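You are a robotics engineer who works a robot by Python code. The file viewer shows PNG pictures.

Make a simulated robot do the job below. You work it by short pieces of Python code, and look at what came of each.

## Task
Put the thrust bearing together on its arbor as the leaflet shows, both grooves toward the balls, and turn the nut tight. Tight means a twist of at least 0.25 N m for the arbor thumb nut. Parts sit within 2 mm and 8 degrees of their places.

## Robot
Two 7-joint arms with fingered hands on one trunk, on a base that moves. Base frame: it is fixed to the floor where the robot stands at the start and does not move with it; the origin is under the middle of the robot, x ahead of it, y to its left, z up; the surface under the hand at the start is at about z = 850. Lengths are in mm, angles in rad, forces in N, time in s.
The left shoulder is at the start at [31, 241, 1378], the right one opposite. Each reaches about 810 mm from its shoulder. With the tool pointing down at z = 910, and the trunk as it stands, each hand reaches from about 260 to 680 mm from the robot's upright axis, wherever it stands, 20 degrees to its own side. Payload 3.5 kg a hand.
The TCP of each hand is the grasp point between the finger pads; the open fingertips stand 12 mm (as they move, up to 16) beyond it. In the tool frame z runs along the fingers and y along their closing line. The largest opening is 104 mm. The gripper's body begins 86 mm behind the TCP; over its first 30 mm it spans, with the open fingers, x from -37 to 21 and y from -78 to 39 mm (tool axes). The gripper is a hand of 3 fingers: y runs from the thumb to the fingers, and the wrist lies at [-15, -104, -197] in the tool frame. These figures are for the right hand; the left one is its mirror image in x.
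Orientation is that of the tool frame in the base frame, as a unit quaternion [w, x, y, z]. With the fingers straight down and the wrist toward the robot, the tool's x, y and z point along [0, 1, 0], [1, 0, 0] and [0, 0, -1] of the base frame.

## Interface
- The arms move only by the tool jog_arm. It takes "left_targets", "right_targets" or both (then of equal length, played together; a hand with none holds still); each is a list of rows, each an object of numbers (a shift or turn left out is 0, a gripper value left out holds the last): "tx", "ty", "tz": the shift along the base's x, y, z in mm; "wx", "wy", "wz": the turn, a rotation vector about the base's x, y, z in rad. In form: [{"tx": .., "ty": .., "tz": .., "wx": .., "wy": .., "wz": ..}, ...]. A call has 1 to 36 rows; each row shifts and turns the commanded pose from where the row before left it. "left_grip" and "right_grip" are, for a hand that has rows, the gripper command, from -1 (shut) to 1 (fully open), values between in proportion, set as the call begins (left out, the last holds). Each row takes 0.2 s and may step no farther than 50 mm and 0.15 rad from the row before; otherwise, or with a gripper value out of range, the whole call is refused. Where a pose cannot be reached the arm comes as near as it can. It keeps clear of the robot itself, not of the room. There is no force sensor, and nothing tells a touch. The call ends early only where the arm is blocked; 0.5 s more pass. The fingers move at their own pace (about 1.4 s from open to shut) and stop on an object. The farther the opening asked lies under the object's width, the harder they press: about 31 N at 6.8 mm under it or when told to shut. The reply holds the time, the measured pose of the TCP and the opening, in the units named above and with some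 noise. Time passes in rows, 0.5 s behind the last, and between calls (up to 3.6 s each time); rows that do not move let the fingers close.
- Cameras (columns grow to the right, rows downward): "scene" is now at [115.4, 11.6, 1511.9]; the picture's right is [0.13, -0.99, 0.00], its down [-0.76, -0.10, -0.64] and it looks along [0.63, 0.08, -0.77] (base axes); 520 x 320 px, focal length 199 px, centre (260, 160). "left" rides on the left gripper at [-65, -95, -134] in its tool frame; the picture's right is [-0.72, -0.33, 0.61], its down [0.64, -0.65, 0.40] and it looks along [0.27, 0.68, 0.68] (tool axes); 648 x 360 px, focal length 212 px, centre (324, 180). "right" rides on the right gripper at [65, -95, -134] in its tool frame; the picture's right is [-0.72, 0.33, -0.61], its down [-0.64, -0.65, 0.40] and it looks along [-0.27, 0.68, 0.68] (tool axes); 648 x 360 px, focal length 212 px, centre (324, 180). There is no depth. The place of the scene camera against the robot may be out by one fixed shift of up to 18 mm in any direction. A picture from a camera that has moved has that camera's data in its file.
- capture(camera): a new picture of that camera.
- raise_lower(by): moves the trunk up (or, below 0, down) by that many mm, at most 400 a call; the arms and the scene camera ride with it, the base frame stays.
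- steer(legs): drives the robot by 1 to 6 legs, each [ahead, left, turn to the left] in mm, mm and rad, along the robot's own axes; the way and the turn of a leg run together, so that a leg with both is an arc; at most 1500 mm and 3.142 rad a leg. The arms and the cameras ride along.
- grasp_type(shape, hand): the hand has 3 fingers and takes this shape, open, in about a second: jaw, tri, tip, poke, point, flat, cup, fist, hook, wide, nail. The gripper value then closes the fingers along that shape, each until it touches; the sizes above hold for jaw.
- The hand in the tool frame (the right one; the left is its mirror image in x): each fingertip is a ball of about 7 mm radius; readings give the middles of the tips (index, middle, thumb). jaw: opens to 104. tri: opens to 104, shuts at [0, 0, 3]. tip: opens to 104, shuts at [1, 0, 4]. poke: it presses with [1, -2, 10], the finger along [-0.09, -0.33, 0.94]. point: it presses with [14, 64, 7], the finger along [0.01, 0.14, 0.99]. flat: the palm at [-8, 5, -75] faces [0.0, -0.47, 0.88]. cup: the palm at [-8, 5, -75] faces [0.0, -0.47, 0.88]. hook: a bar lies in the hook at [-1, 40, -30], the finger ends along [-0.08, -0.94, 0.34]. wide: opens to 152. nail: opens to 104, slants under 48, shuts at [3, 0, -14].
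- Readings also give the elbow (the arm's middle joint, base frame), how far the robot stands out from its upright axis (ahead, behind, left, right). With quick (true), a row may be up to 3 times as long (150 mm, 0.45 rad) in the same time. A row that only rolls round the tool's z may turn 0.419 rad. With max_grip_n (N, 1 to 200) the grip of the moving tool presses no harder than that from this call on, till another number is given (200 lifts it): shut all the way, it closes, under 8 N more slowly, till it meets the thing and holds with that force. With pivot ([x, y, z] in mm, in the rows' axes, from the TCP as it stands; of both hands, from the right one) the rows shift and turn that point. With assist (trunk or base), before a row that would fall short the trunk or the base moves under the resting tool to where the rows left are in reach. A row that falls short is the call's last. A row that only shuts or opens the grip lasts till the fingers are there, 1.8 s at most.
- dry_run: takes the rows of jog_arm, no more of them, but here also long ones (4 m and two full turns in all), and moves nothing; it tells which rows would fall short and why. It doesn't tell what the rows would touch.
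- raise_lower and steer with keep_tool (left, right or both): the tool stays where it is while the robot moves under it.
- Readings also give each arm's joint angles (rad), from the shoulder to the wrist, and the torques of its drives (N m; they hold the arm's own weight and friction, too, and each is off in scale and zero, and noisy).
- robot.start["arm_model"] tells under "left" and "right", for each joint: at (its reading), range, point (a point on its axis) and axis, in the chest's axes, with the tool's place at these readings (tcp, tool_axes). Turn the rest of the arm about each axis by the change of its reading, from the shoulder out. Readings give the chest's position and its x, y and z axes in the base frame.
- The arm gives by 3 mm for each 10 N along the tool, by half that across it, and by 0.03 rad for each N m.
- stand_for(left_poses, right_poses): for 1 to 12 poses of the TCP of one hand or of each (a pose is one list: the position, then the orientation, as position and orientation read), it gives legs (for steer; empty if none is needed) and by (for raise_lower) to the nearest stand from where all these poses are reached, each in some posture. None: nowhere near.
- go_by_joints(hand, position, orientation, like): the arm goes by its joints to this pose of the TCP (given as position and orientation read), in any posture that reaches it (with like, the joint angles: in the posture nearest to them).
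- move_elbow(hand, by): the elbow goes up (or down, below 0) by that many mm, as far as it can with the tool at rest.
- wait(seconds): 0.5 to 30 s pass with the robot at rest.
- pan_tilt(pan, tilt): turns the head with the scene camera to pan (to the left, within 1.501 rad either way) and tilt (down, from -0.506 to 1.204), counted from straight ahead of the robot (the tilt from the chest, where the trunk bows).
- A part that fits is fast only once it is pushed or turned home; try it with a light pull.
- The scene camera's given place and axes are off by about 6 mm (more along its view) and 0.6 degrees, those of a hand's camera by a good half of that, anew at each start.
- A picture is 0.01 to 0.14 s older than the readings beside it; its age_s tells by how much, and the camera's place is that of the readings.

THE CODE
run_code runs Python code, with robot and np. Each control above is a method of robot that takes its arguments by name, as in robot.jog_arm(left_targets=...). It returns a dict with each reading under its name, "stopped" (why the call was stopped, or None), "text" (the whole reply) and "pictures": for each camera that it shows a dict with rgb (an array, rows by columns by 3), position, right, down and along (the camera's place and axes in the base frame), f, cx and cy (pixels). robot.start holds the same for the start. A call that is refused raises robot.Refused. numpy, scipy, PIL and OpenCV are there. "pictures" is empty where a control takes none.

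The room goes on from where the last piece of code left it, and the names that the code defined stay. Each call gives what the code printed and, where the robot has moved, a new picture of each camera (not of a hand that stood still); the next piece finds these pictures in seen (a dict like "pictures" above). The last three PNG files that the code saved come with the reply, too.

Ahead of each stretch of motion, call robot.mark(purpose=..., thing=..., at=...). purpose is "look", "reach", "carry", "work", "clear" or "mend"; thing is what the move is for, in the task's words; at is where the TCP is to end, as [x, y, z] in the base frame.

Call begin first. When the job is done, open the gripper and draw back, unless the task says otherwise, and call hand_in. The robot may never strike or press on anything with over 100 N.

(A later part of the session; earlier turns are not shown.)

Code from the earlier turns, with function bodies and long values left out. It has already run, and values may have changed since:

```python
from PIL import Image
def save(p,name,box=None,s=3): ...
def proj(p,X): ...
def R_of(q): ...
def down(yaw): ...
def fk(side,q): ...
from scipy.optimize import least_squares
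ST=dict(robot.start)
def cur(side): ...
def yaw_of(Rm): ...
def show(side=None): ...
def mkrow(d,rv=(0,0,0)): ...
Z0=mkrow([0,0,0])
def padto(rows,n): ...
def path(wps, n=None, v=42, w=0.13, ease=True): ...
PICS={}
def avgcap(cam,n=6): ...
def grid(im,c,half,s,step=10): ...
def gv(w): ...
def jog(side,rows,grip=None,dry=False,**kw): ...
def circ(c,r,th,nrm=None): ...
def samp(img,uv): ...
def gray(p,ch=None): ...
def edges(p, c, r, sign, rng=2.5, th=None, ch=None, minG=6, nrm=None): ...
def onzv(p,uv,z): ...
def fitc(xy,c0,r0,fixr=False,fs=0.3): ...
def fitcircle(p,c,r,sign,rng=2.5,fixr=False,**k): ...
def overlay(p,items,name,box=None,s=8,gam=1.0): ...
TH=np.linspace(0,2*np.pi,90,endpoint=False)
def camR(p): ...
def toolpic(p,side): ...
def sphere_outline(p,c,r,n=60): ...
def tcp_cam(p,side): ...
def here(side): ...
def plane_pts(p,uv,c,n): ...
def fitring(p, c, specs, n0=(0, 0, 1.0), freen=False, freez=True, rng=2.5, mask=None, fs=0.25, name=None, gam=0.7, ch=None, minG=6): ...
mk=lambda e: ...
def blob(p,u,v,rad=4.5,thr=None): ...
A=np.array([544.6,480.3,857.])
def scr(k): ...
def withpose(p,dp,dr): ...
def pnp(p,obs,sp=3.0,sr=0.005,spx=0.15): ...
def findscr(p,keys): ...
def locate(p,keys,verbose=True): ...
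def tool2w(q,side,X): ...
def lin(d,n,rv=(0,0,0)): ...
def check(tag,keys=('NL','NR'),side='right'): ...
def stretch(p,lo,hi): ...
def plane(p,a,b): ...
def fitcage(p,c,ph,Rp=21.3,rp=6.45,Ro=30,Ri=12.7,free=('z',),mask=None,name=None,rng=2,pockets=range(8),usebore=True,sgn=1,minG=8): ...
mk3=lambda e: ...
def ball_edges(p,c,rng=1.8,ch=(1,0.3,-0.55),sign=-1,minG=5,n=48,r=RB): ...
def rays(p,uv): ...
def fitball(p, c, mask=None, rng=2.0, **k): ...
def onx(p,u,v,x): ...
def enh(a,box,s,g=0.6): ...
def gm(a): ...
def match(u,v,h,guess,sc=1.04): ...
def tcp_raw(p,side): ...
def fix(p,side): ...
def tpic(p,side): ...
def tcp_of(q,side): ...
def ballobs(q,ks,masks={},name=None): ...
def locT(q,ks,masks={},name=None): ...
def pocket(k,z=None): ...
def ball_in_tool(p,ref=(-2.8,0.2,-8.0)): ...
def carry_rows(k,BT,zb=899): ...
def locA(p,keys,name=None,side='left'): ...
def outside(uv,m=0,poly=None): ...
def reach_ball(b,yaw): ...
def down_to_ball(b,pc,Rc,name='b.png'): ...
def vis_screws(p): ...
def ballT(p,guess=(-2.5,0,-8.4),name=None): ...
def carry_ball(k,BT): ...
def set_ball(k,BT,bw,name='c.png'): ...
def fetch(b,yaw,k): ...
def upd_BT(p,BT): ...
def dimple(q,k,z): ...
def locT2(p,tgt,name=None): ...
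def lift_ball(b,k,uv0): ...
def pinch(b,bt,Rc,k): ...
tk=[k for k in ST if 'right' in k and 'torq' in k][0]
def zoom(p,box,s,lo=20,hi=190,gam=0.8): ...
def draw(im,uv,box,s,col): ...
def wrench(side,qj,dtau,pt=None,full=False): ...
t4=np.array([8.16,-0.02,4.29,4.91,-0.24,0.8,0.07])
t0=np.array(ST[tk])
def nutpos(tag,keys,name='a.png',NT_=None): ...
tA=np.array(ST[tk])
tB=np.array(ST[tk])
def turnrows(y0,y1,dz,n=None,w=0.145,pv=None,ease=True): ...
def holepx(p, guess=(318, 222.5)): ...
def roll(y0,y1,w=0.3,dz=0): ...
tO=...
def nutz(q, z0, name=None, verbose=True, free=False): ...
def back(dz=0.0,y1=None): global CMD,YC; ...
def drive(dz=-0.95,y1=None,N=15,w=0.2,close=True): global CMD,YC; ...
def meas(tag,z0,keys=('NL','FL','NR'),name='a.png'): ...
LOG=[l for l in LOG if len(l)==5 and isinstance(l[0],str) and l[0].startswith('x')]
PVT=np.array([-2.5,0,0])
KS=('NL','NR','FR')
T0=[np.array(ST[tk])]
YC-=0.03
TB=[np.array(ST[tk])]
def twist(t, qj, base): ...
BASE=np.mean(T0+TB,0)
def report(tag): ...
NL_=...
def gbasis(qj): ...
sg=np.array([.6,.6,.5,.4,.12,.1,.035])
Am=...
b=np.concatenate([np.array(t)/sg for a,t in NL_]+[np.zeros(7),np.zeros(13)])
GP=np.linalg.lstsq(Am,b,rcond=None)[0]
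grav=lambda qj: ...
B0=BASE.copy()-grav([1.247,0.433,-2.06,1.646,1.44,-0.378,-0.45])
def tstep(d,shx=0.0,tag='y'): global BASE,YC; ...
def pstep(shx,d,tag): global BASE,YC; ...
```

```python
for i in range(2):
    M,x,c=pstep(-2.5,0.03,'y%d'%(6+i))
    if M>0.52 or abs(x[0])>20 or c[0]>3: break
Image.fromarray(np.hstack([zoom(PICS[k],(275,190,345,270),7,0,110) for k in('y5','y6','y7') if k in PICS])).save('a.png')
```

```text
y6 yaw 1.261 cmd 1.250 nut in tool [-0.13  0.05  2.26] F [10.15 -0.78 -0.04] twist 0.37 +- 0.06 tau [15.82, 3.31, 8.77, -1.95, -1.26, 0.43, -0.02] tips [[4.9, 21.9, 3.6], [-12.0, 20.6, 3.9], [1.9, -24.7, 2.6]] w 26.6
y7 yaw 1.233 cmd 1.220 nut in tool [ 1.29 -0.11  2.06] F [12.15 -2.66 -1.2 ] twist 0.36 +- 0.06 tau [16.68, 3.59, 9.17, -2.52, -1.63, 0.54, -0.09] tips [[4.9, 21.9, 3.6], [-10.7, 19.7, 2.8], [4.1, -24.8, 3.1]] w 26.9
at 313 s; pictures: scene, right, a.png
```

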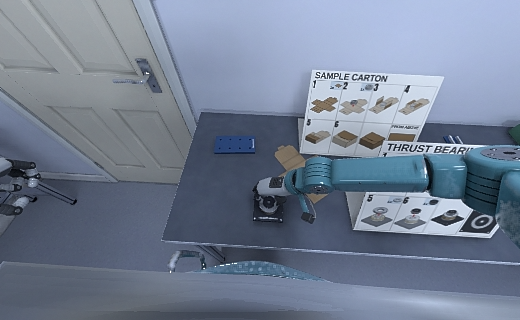

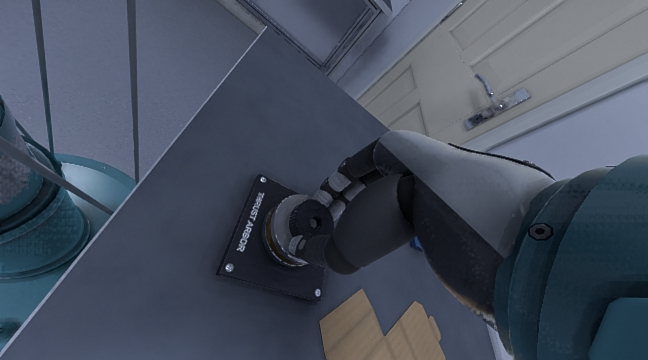

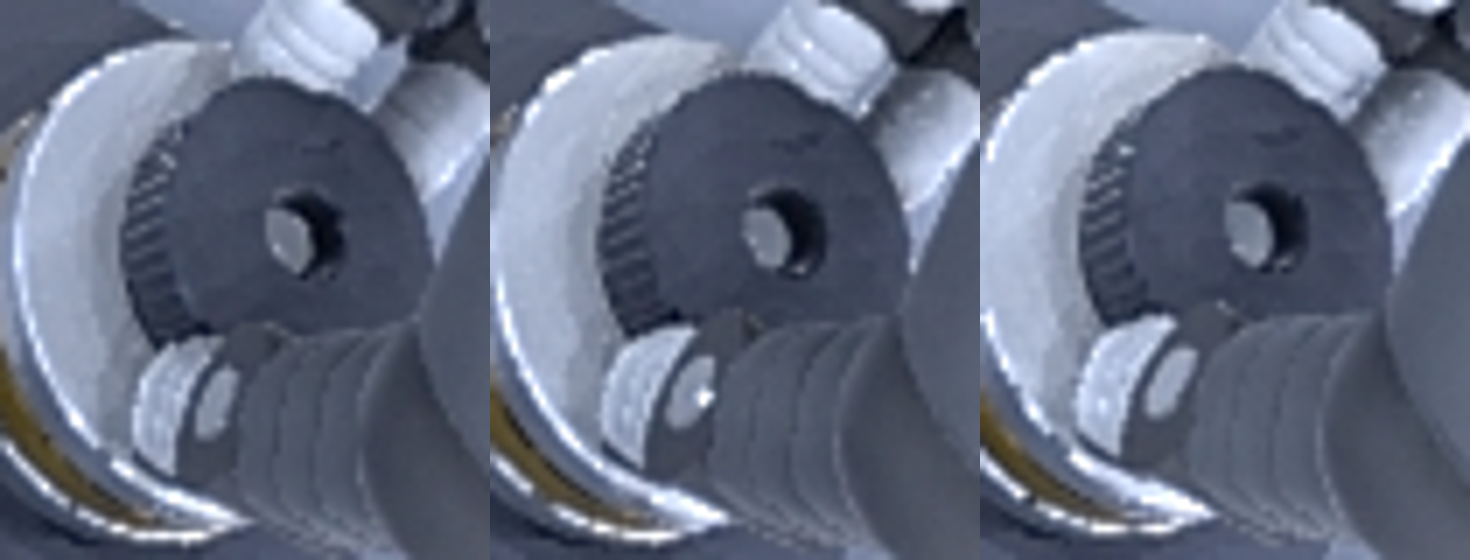

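```python
for i in range(3):
    M,x,c=pstep(-0.8,0.08,'y%d'%(8+i))
    if M>0.55 or abs(x[0])>22 or c[0]>4.5 or ST['right_fingertips'][2][0]<-3: break
Image.fromarray(np.hstack([zoom(PICS[k],(275,190,345,270),7,0,110) for k in('y8','y9','y10') if k in PICS])).save('a.png')
```

```text
y8 yaw 1.143 cmd 1.140 nut in tool [5.03 0.01 2.15] F [ 7.99 -1.06  1.48] twist 0.21 +- 0.06 tau [14.71, 2.88, 8.28, 0.31, -1.41, 0.4, -0.04] tips [[4.3, 22.0, 4.0], [-11.4, 18.3, 2.3], [4.6, -24.7, 2.7]] w 27.0
at 314 s; pictures: scene, right, a.png
```

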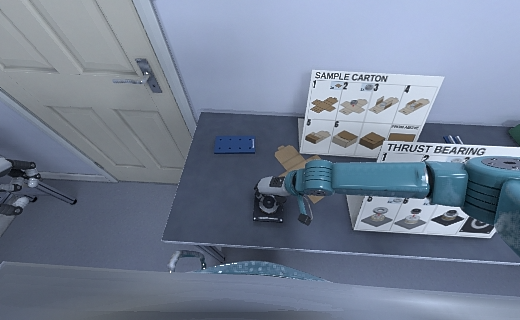

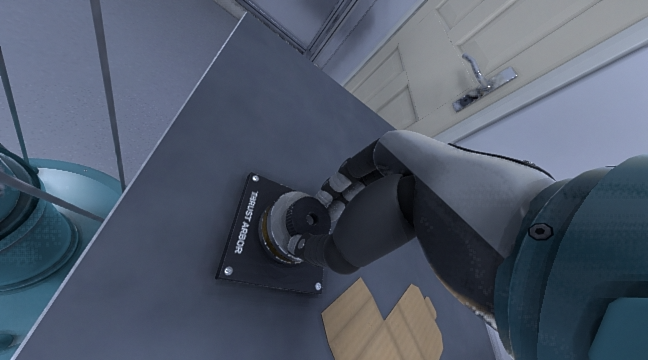

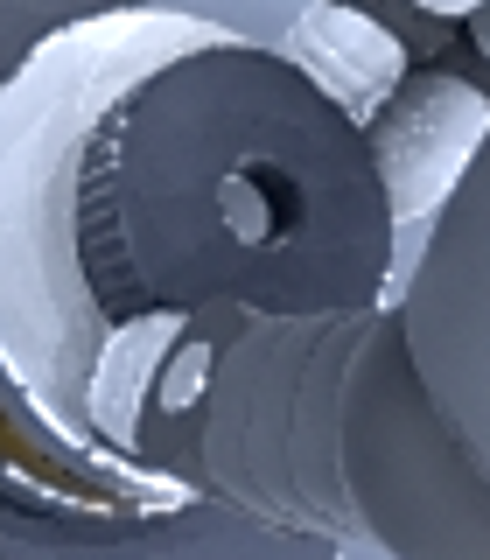

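```python
ths=np.linspace(-0.9,0.6,301)
strips=[];prof={}
q0=locate(PICS['y4'],KS,verbose=False); d=q0['position'][:2]-A[:2]; a0=np.arctan2(d[1],d[0])
for k in ['y0','y1','y2','y3','y4','y5','y6','y7','y8']:
    q=locate(PICS[k],KS,verbose=False); g=gray(q,None)
    S=np.array([samp(g,proj(q,circ([A[0],A[1],zz],19.8,a0+ths))) for zz in np.linspace(900,892,25)])
    from scipy.ndimage import gaussian_filter1d
    pr=S[5:20].mean(0); pr=pr-gaussian_filter1d(pr,15); prof[k]=pr
    strips.append(np.vstack([((S-15)/35*255).clip(0,255),np.full((2,301),255)]))
im=np.vstack(strips).astype(np.uint8); Image.fromarray(im).resize((301*4,im.shape[0]*4),Image.BICUBIC).save('a.png')
m=(ths>-0.55)&(ths<0.25)
for N in range(36,80,2):
    print(N,round(np.mean([abs((prof[k][m]*np.exp(-1j*N*ths[m])).mean()) for k in prof]),2),end='; ')
```

```text
36 1.03; 38 1.09; 40 1.06; 42 1.21; 44 1.45; 46 1.71; 48 1.9; 50 2.16; 52 2.1; 54 1.68; 56 1.08; 58 0.53; 60 0.56; 62 0.75; 64 0.66; 66 0.41; 68 0.27; 70 0.39; 72 0.41; 74 0.29; 76 0.18; 78 0.25;
at 314 s; pictures: a.png
```

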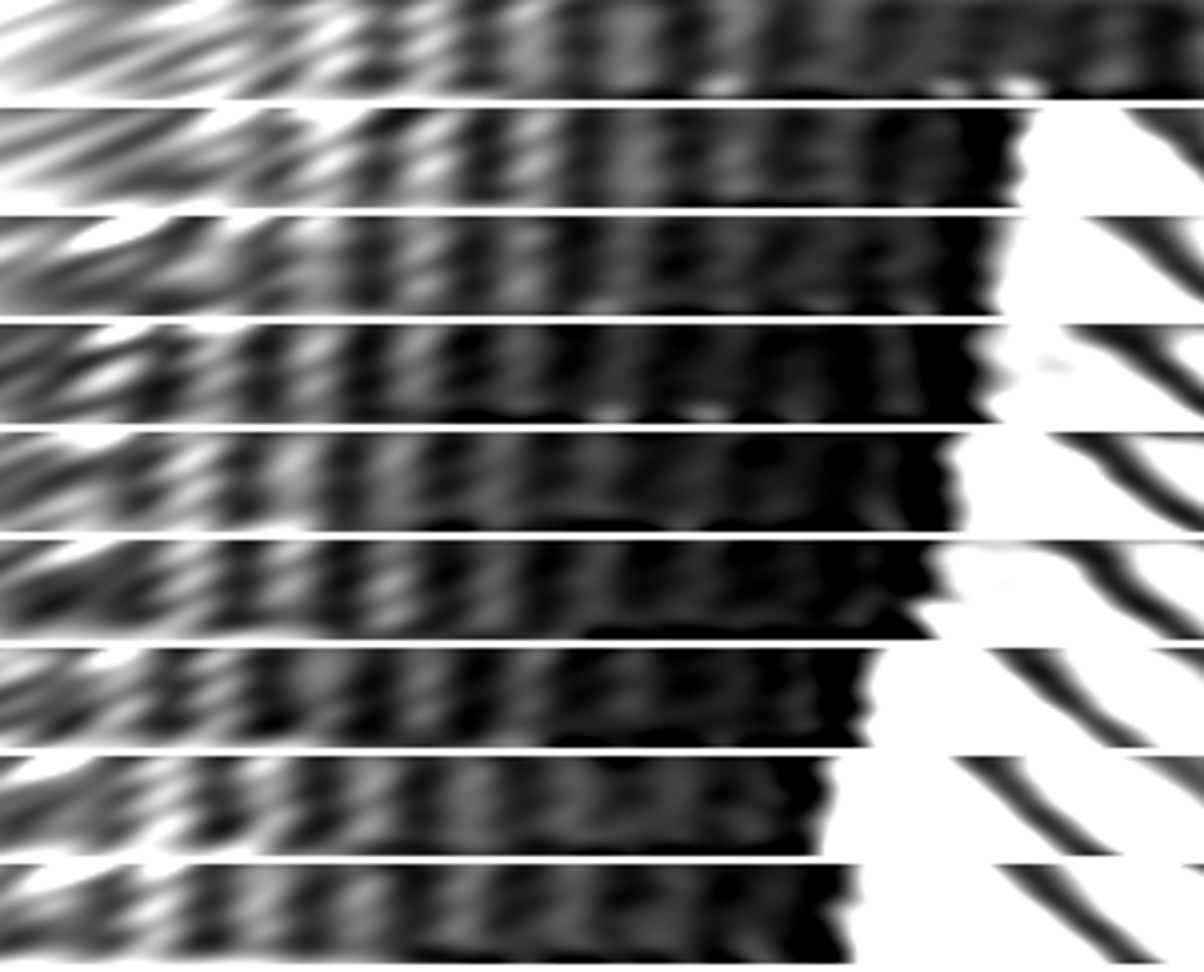

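```python
robot.mark(purpose="work",thing="regrip the thumb nut for a last firm turn",at=[539,482.5,902.5])
ex_=down(YC)[:,0]
r=jog('right',[mkrow(ex_*3),mkrow(ex_*2),mkrow(ex_*5.2),mkrow(ex_*5.2)],grip=gv(48))
BASE=grav(ST['right_joint angles'])+B0
M,x,c=report('z0'); nutz(locate(PICS['z0'],KS),900,'a.png')
```

```text
z0 yaw 1.136 cmd 1.140 nut in tool [-5.99 -0.67  1.99] F [-0.17  0.99  1.49] twist -0.04 +- 0.06 tau [10.86, 1.18, 5.05, 3.17, -0.12, 0.69, 0.06] tips [[6.7, 31.4, 3.7], [-10.7, 30.8, 3.7], [-0.2, -32.6, 2.8]] w 47.6
pnp dp [ 0.29  0.26 -1.  ] dr [-0.0011, 0.0015, 0.0019] res [-0.05 -0.02  0.06 -0.01 -0.02  0.03]
nut top z 900.10 side -0.10 res 0.32 n 36
at 316 s; pictures: scene, right, a.png
```

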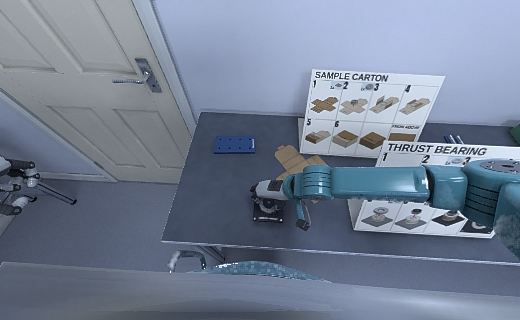

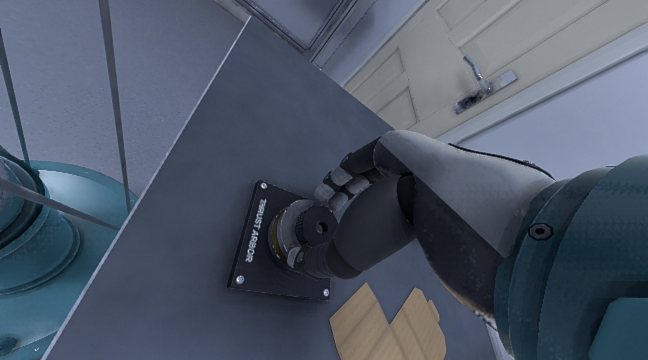

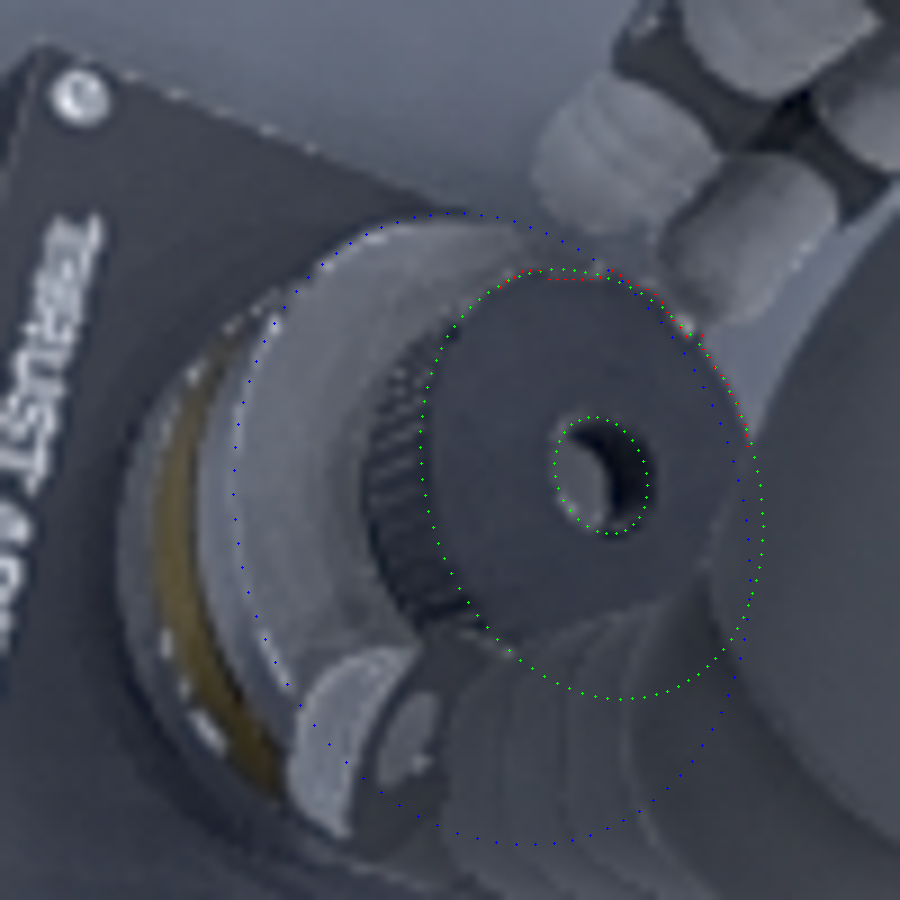

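```python
robot.mark(purpose="work",thing="tighten the thumb nut",at=[543,480,902.5])
PVT=np.array([-4.5,0,0])
r=jog('right',[mkrow(-1.4*down(YC)[:,1]),Z0,Z0,Z0,mkrow(-1.5*ex_)],grip=-1,max_grip_n=200)
BASE=grav(ST['right_joint angles'])+B0; report('z1')
for i in range(3):
    M,x,c=pstep(-3.0,0.02,'z%d'%(2+i))
    if M>0.52 or abs(x[0])>24 or c[0]>0: break
def knurl(keys):
    strips=[]
    for k in keys:
        q=locate(PICS[k],KS,verbose=False); g=gray(q,None)
        S=np.array([samp(g,proj(q,circ([A[0],A[1],zz],19.8,a0-0.25+ths))) for zz in np.linspace(900,892,25)])
        strips.append(np.vstack([((S-15)/35*255).clip(0,255),np.full((2,301),255)]))
    im=np.vstack(strips).astype(np.uint8); Image.fromarray(im).resize((301*4,im.shape[0]*4),Image.BICUBIC).save('a.png')
knurl([k for k in ['y8','z0','z1','z2','z3','z4'] if k in PICS])
```

```text
z1 yaw 1.138 cmd 1.140 nut in tool [-8.13  1.01  1.53] F [4.9  0.19 1.22] twist 0.03 +- 0.06 tau [13.53, 2.05, 6.48, 1.19, -0.86, 0.33, -0.08] tips [[8.8, 16.4, 3.9], [-12.2, 23.7, 4.1], [1.5, -22.4, 1.3]] w 27.7
z2 yaw 1.125 cmd 1.120 nut in tool [-9.45  0.78  1.37] F [11.06 -1.69  1.1 ] twist 0.14 +- 0.06 tau [16.55, 3.66, 8.81, -1.27, -1.73, 0.15, -0.22] tips [[6.4, 16.9, 4.3], [-12.2, 23.7, 4.1], [1.1, -22.1, 2.2]] w 26.8
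z3 yaw 1.103 cmd 1.100 nut in tool [-9.34  0.87  1.68] F [15.61 -0.65  1.33] twist 0.19 +- 0.06 tau [18.16, 5.91, 9.85, -3.06, -2.41, -0.48, -0.35] tips [[6.4, 16.9, 4.3], [-12.2, 23.7, 4.1], [1.1, -22.1, 2.2]] w 26.1
z4 yaw 1.091 cmd 1.080 nut in tool [-8.25  0.47  1.24] F [18.29 -1.69 -0.07] twist 0.33 +- 0.06 tau [18.53, 7.03, 10.41, -3.89, -3.0, -0.77, -0.36] tips [[7.4, 17.6, 2.8], [-10.8, 23.4, 4.7], [1.9, -21.7, 1.9]] w 25.9
at 320 s; pictures: scene, right, a.png
```

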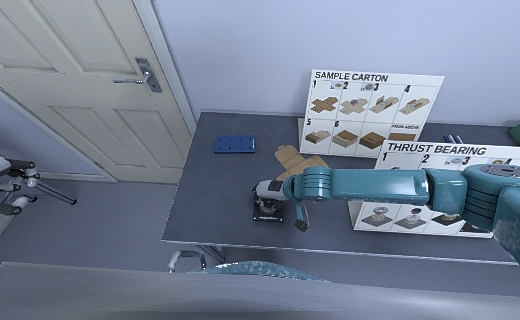

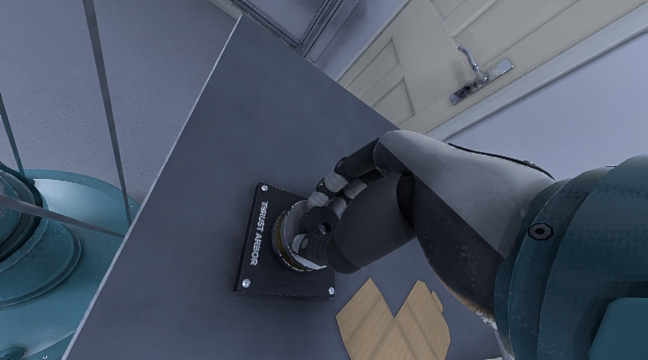

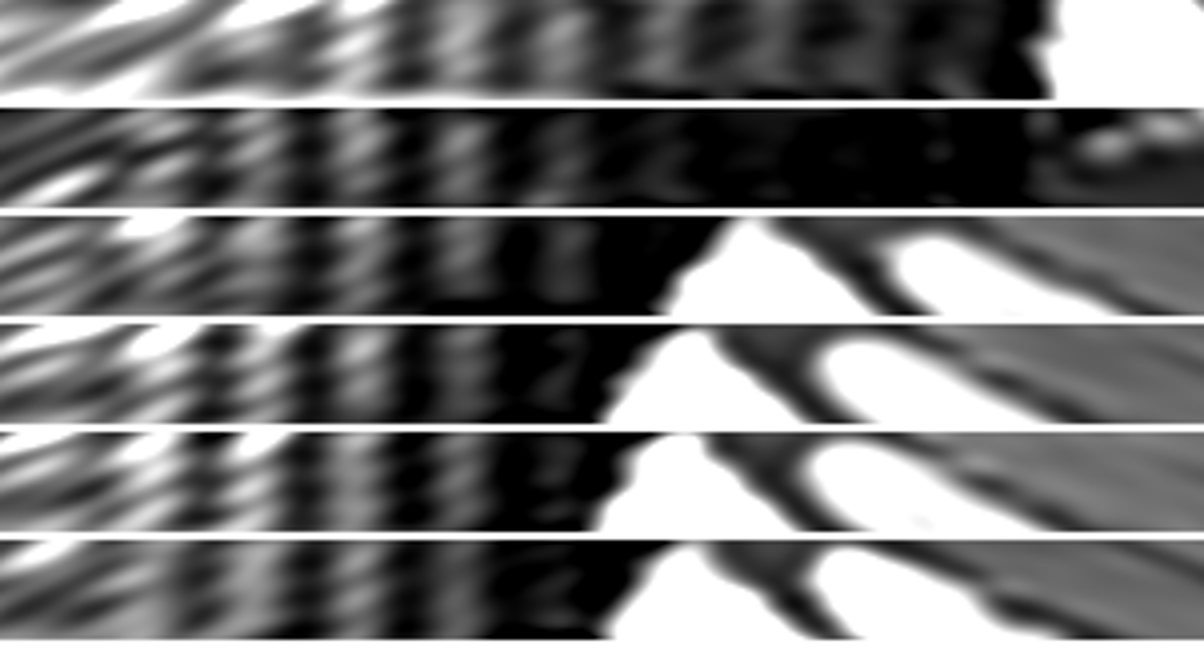

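```python
for i in range(3):
    M,x,c=pstep(-2.5,0.025,'z%d'%(5+i))
    if M>0.52 or abs(x[0])>27 or c[0]>0: break
knurl([k for k in ['z0','z4','z5','z6','z7'] if k in PICS])
```

```text
z5 yaw 1.069 cmd 1.055 nut in tool [-7.84  0.65  1.7 ] F [21.51 -3.68 -0.5 ] twist 0.38 +- 0.06 tau [20.23, 7.39, 12.04, -5.33, -3.44, -0.88, -0.43] tips [[7.4, 17.6, 2.8], [-11.1, 23.9, 4.2], [1.9, -21.7, 1.9]] w 25.8
z6 yaw 1.049 cmd 1.030 nut in tool [-7.7   0.66  1.54] F [23.77 -3.94 -1.42] twist 0.45 +- 0.06 tau [20.81, 8.27, 12.56, -6.53, -3.74, -1.3, -0.47] tips [[7.4, 17.6, 2.8], [-11.1, 23.9, 4.2], [2.7, -22.9, 3.0]] w 25.8
z7 yaw 1.029 cmd 1.005 nut in tool [-7.27  0.62  1.29] F [27.97 -5.37 -1.13] twist 0.57 +- 0.06 tau [22.76, 9.75, 13.81, -7.79, -4.54, -1.58, -0.52] tips [[9.0, 17.4, 3.6], [-11.1, 23.9, 4.2], [2.7, -22.9, 3.0]] w 25.8
at 322 s; pictures: scene, right, a.png
```

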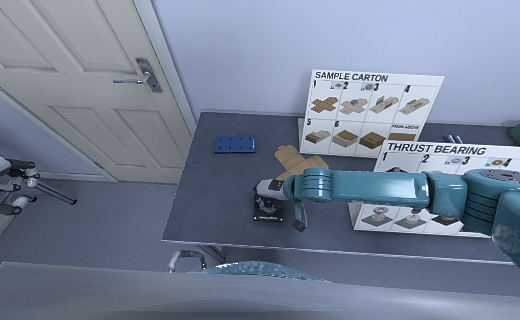

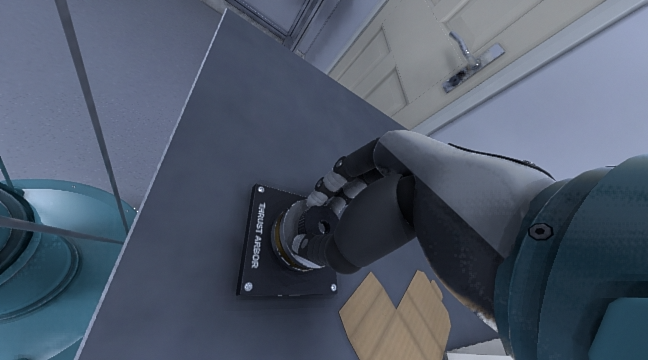

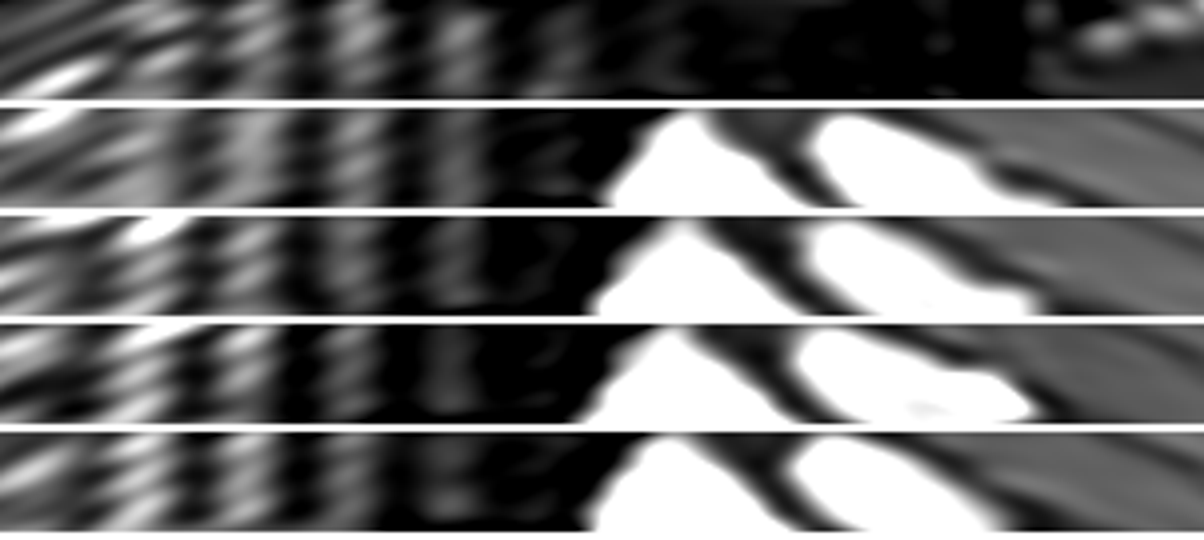

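```python
robot.mark(purpose="clear",thing="thumb nut",at=[538,482,945])
ex_=down(YC)[:,0]
r=jog('right',[mkrow(ex_*5),mkrow(ex_*5.5)])
BASE=grav(ST['right_joint angles'])+B0; report('z8')
r=jog('right',[mkrow(ex_*0.5),Z0,Z0,mkrow([0,0,8]),mkrow([0,0,18]),mkrow([0,0,16])],grip=gv(70))
show('right')
PICS['z9']=avgcap('right',8); q=locate(PICS['z9'],KS); print(tcp_cam(q,'right')[0])
nutz(q,900)
overlay(q,[(proj(q,circ([A[0],A[1],900.6],19.8,TH)),(0,255,0)),(proj(q,circ([A[0],A[1],886.5],30.3,TH)),(0,0,255)),(proj(q,circ([A[0],A[1],877.2],30,TH)),(255,255,0)),(proj(q,circ([A[0],A[1],870.6],30.3,TH)),(255,0,0))],'a.png',s=10,gam=0.6)
knurl(['z0','z7','z8','z9']); import shutil; shutil.copy('a.png','b.png')
overlay(q,[(proj(q,circ([A[0],A[1],900.6],19.8,TH)),(0,255,0)),(proj(q,circ([A[0],A[1],886.5],30.3,TH)),(0,0,255)),(proj(q,circ([A[0],A[1],877.2],30,TH)),(255,255,0)),(proj(q,circ([A[0],A[1],870.6],30.3,TH)),(255,0,0))],'a.png',s=10,gam=0.6)
```

```text
z8 yaw 1.017 cmd 1.005 nut in tool [-8.31  0.88  1.37] F [14.7  -2.22  3.04] twist 0.39 +- 0.06 tau [17.43, 4.87, 10.77, -1.49, -2.62, -0.45, -0.14] tips [[7.8, 16.3, 3.4], [-11.1, 23.9, 4.2], [1.0, -22.9, 1.7]] w 25.6
right [544.5 480.5 944.8] yaw 1.003 z [-0.002, -0.006, -1.0] w 71.8 q [0.972, 0.585, -1.663, 1.939, 0.606, -0.787, 0.51] el [422.9, 124.1, 1216.1]
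t 324.8 base [209.4, 525.5, -0.085] chest [223.0, 527.5, 1375.7]
pnp dp [ 0.01 -1.39 -1.8 ] dr [0.0082, -0.0066, 0.0109] res [ 0.47  0.15 -0.44  0.35  0.06 -0.59]
[544.77 480.5  944.64]
nut top z 899.42 side 0.44 res 0.15 n 41
at 325 s; pictures: scene, right, b.png, a.png
```

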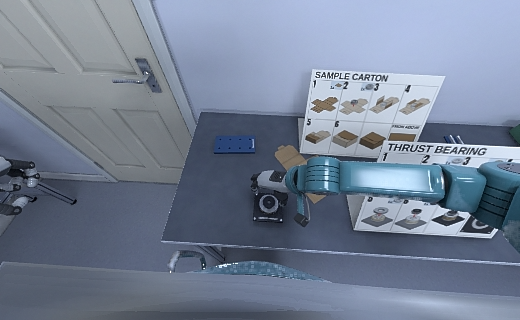

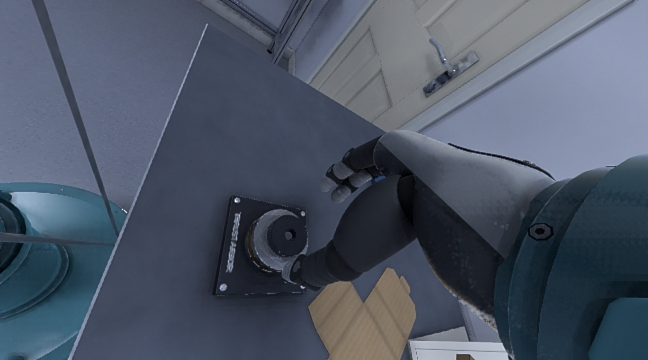

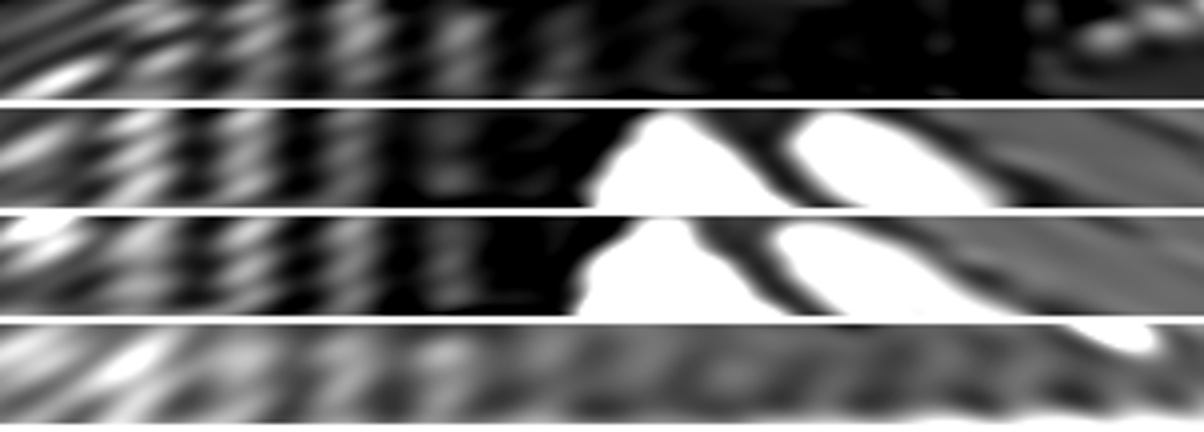

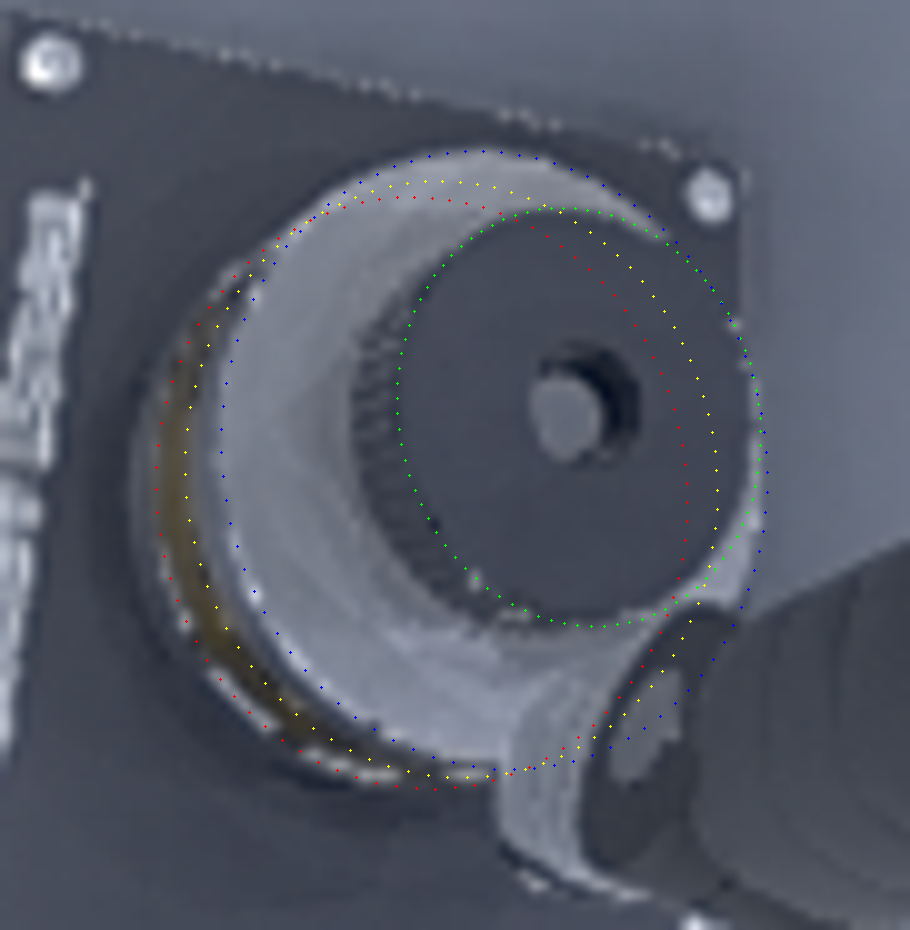

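```python
robot.mark(purpose="clear",thing="assembled bearing",at=[462,345,930])
pc,Rc=cur('right')
rows=path([(pc,Rc),([505,415,945],down(0.92)),([462,345,930],down(0.85))],n=6)
t=jog('right',rows,dry=True)
r=jog('right',rows,grip=gv(85)); show()
PICS['fin']=avgcap('right',12); p=PICS['fin']
uv=proj(p,[A[0],A[1],880]); u,v=int(uv[0]),int(uv[1]); box=(u-45,v-42,u+45,v+42)
Image.fromarray(zoom(p,box,12,5,170)).save('a.png')
uv=proj(PICS['w1'],[A[0],A[1],880]); u,v=int(uv[0]),int(uv[1]); box=(u-45,v-42,u+45,v+42)
Image.fromarray(zoom(PICS['w1'],box,12,5,170)).save('b.png')
PICS['fin_s']=avgcap('scene',6)
Image.fromarray(np.vstack([zoom(PICS['b1_scene'],(150,50,520,270),3,0,255,1),zoom(PICS['fin_s'],(150,50,520,270),3,0,255,1)])).save('c.png')
```

```text
every row is in reach
left [ 494.3  987.2 1100.8] yaw 0.105 z [-0.001, -0.004, -1.0] w 23.4 q [0.771, 2.173, -1.466, 2.372, 0.592, -0.36, 1.203] el [190.4, 1035.0, 1486.2]
right [462.5 345.4 931.9] yaw 0.850 z [0.007, 0.006, -1.0] w 86.4 q [0.728, 1.093, -1.641, 2.224, 0.281, -0.621, 0.649] el [302.7, 24.1, 1246.3]
t 326.4 base [209.4, 525.5, -0.085] chest [221.3, 527.5, 1375.7]
at 326 s; pictures: scene, right, a.png, b.png, c.png
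```

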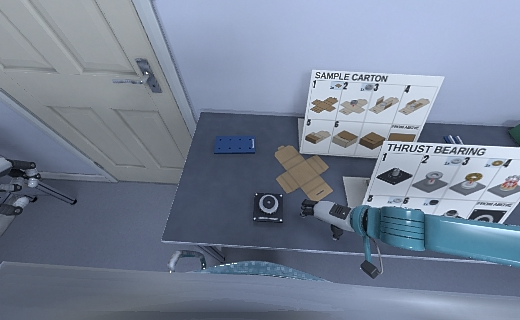

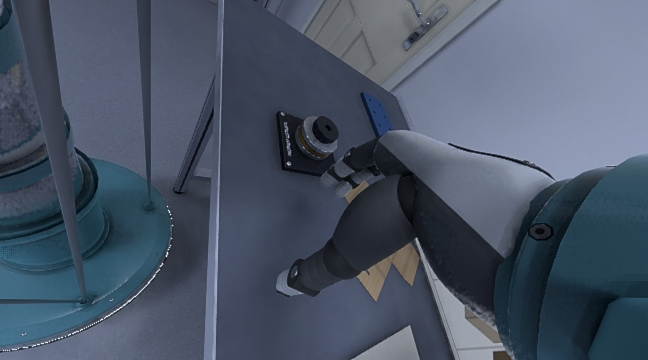

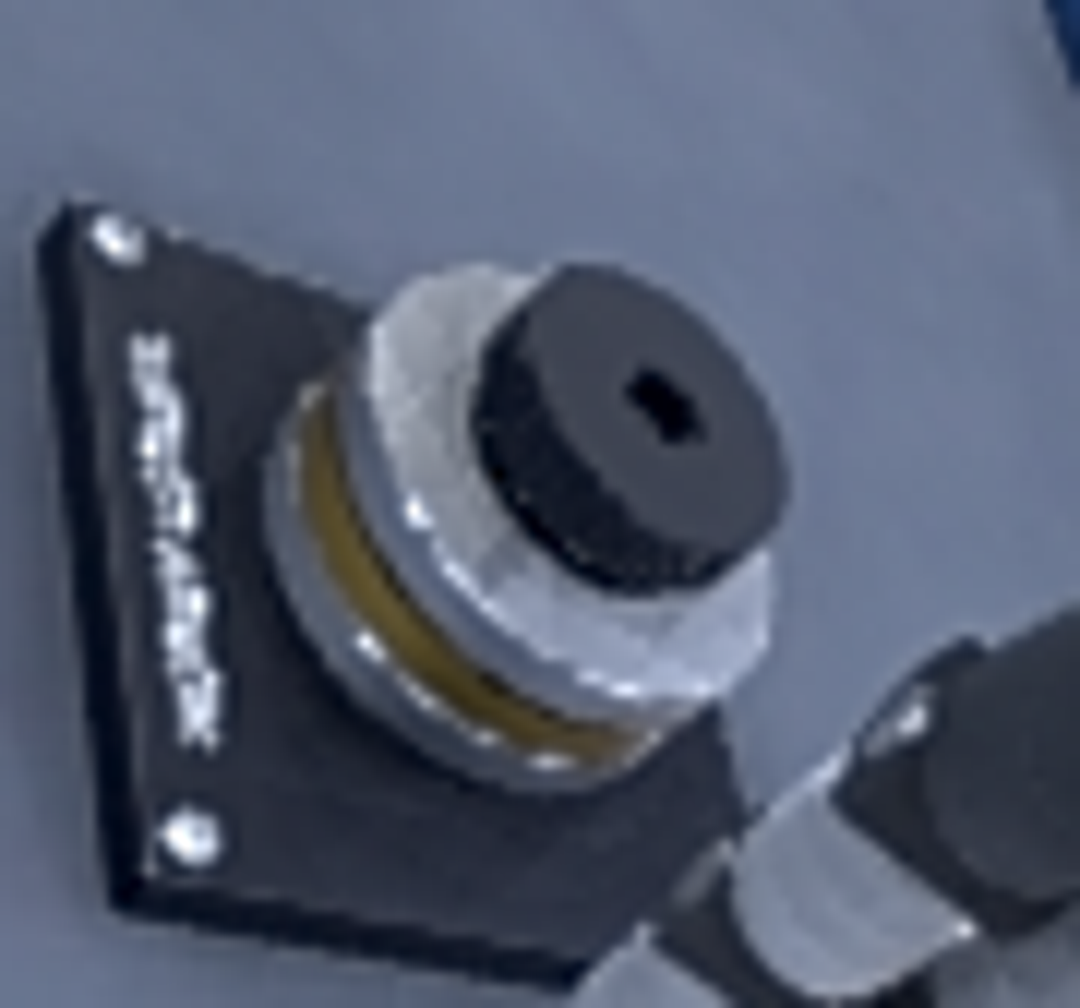

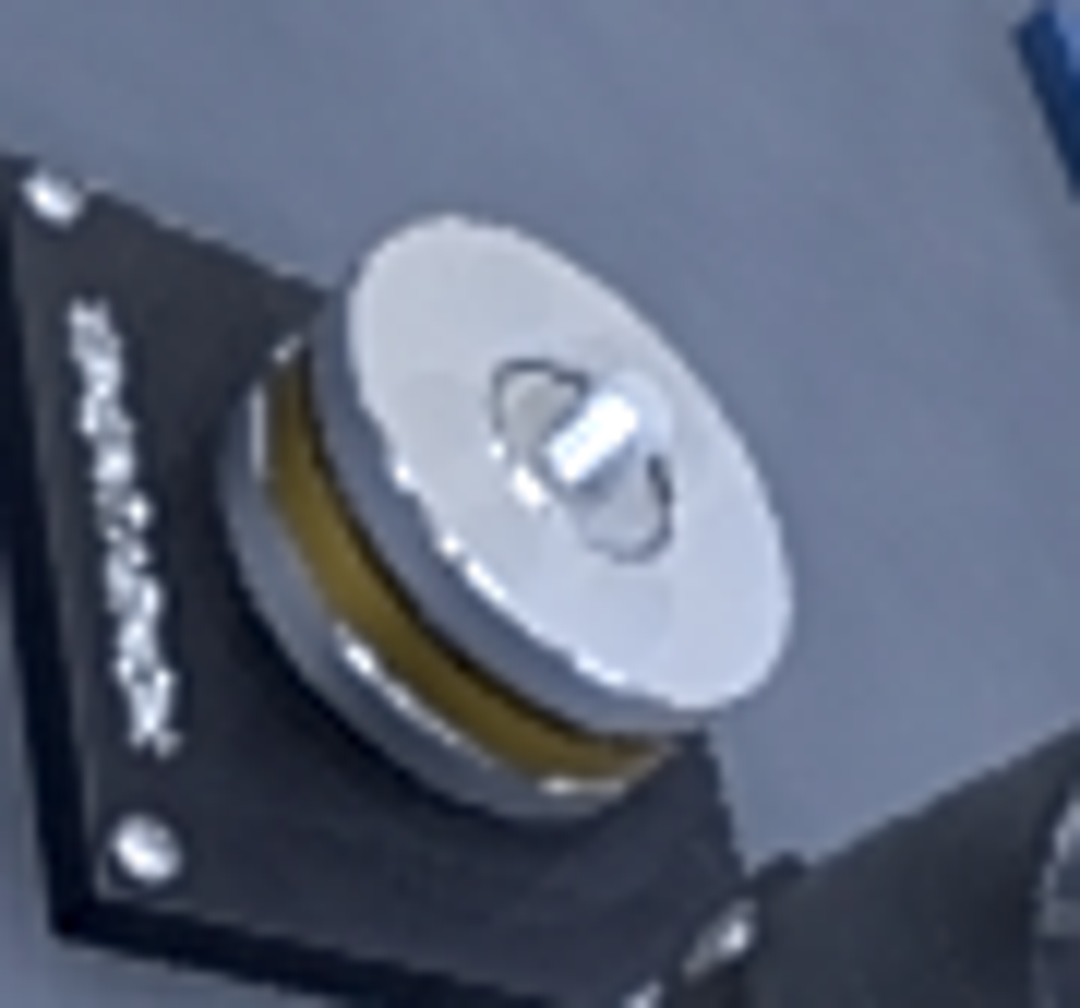

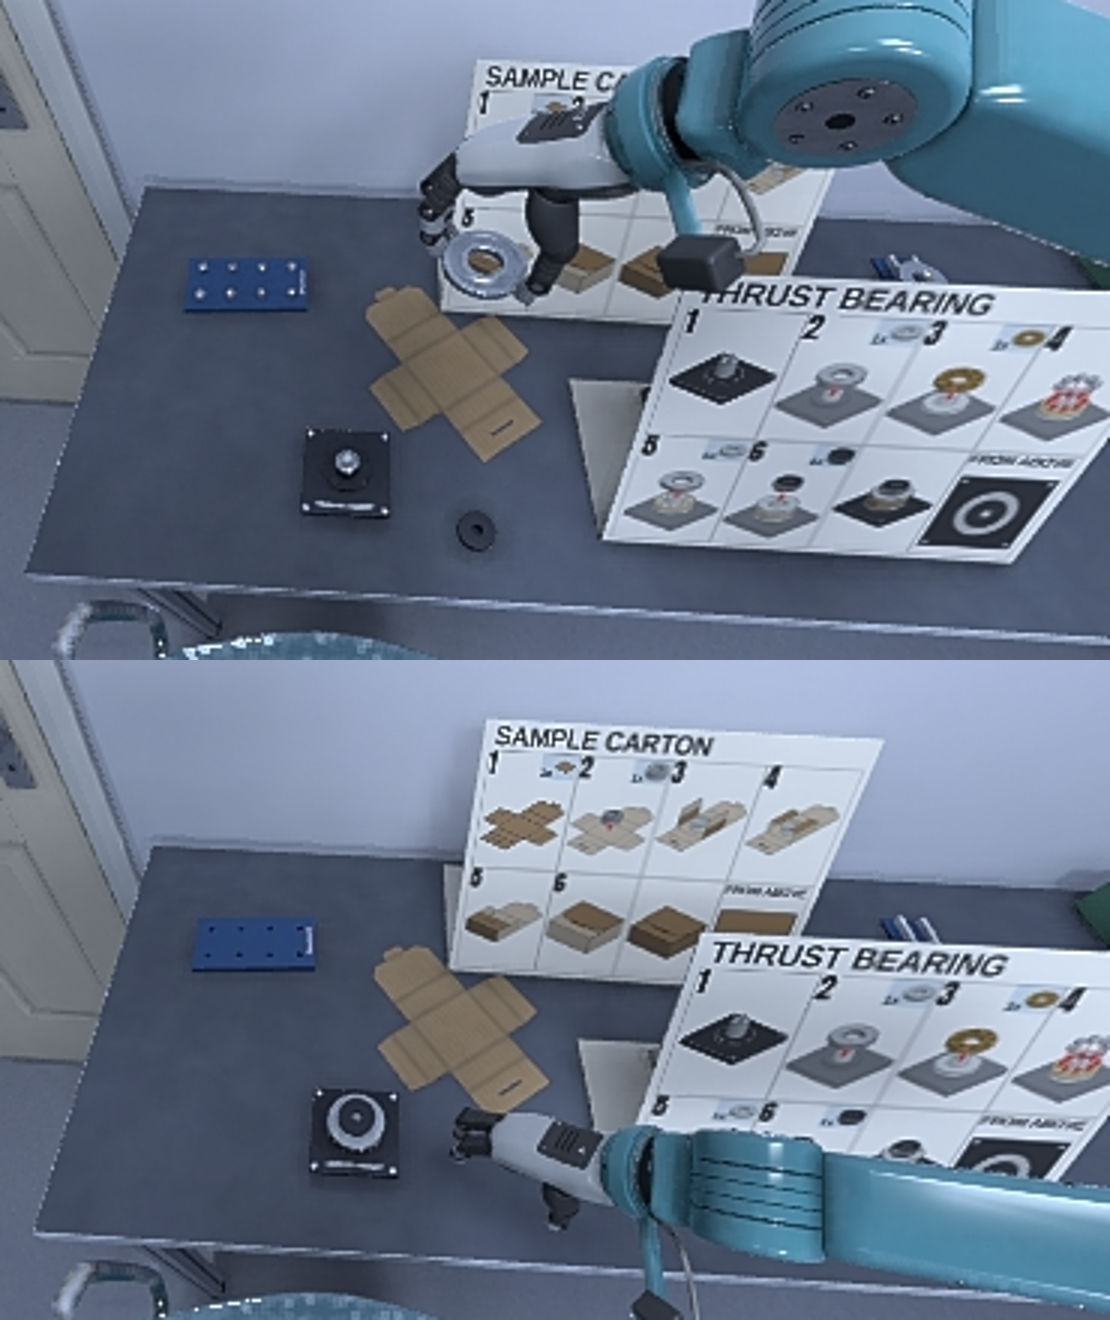

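```python
p=PICS['fin']
d=p['position'][:2]-A[:2]; a0_=np.arctan2(d[1],d[0]); print('elev',np.degrees(np.arctan2(p['position'][2]-887,np.linalg.norm(d))))
cr,rr,m,e=fitcircle(p,[A[0],A[1],886.5],30.2,-1,rng=3.5,fixr=True,th=a0_+np.r_[np.linspace(-2.0,2.0,80)]); print('race',cr,rr,m)
thh=a0_+np.pi+np.linspace(-0.8,0.8,30)
e2=edges(p,[cr[0],cr[1],900.3],19.8,1,2.5,th=thh,minG=3)
zt=least_squares(lambda a:np.linalg.norm(onzv(p,e2,a[0])[:,:2]-cr[:2],axis=1)-19.8,[900.]).x; print('nut top',zt)
e3=edges(p,[cr[0],cr[1],886.8],17,1,2.5,th=a0_+np.linspace(-0.55,0.55,25),minG=4)
zb=least_squares(lambda a:np.linalg.norm(onzv(p,e3,a[0])[:,:2]-cr[:2],axis=1)-17.0,[887.]).x; print('collar bottom (r=17; on the table this gave 846.4 for a top of 860.7)',zb)
overlay(p,[(e,(255,0,0)),(e2,(0,255,0)),(e3,(255,255,0)),(proj(p,circ(cr,30.2,TH)),(0,0,255))],'a.png',s=12,gam=0.7)
```

```text
elev 34.998817814286106
race [544.28 480.5  886.5 ] 30.2 0.2768445887090891
nut top [901.83]
collar bottom (r=17; on the table this gave 846.4 for a top of 860.7) [887.91]
at 326 s; pictures: a.png
```

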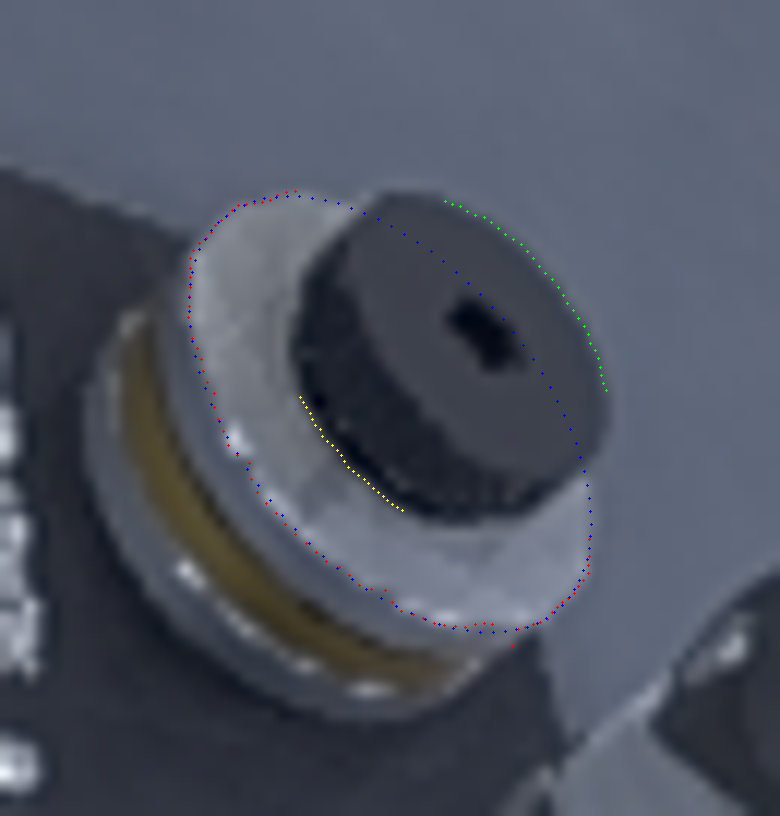

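Request:
hand_in()

```text
Handed in.
```

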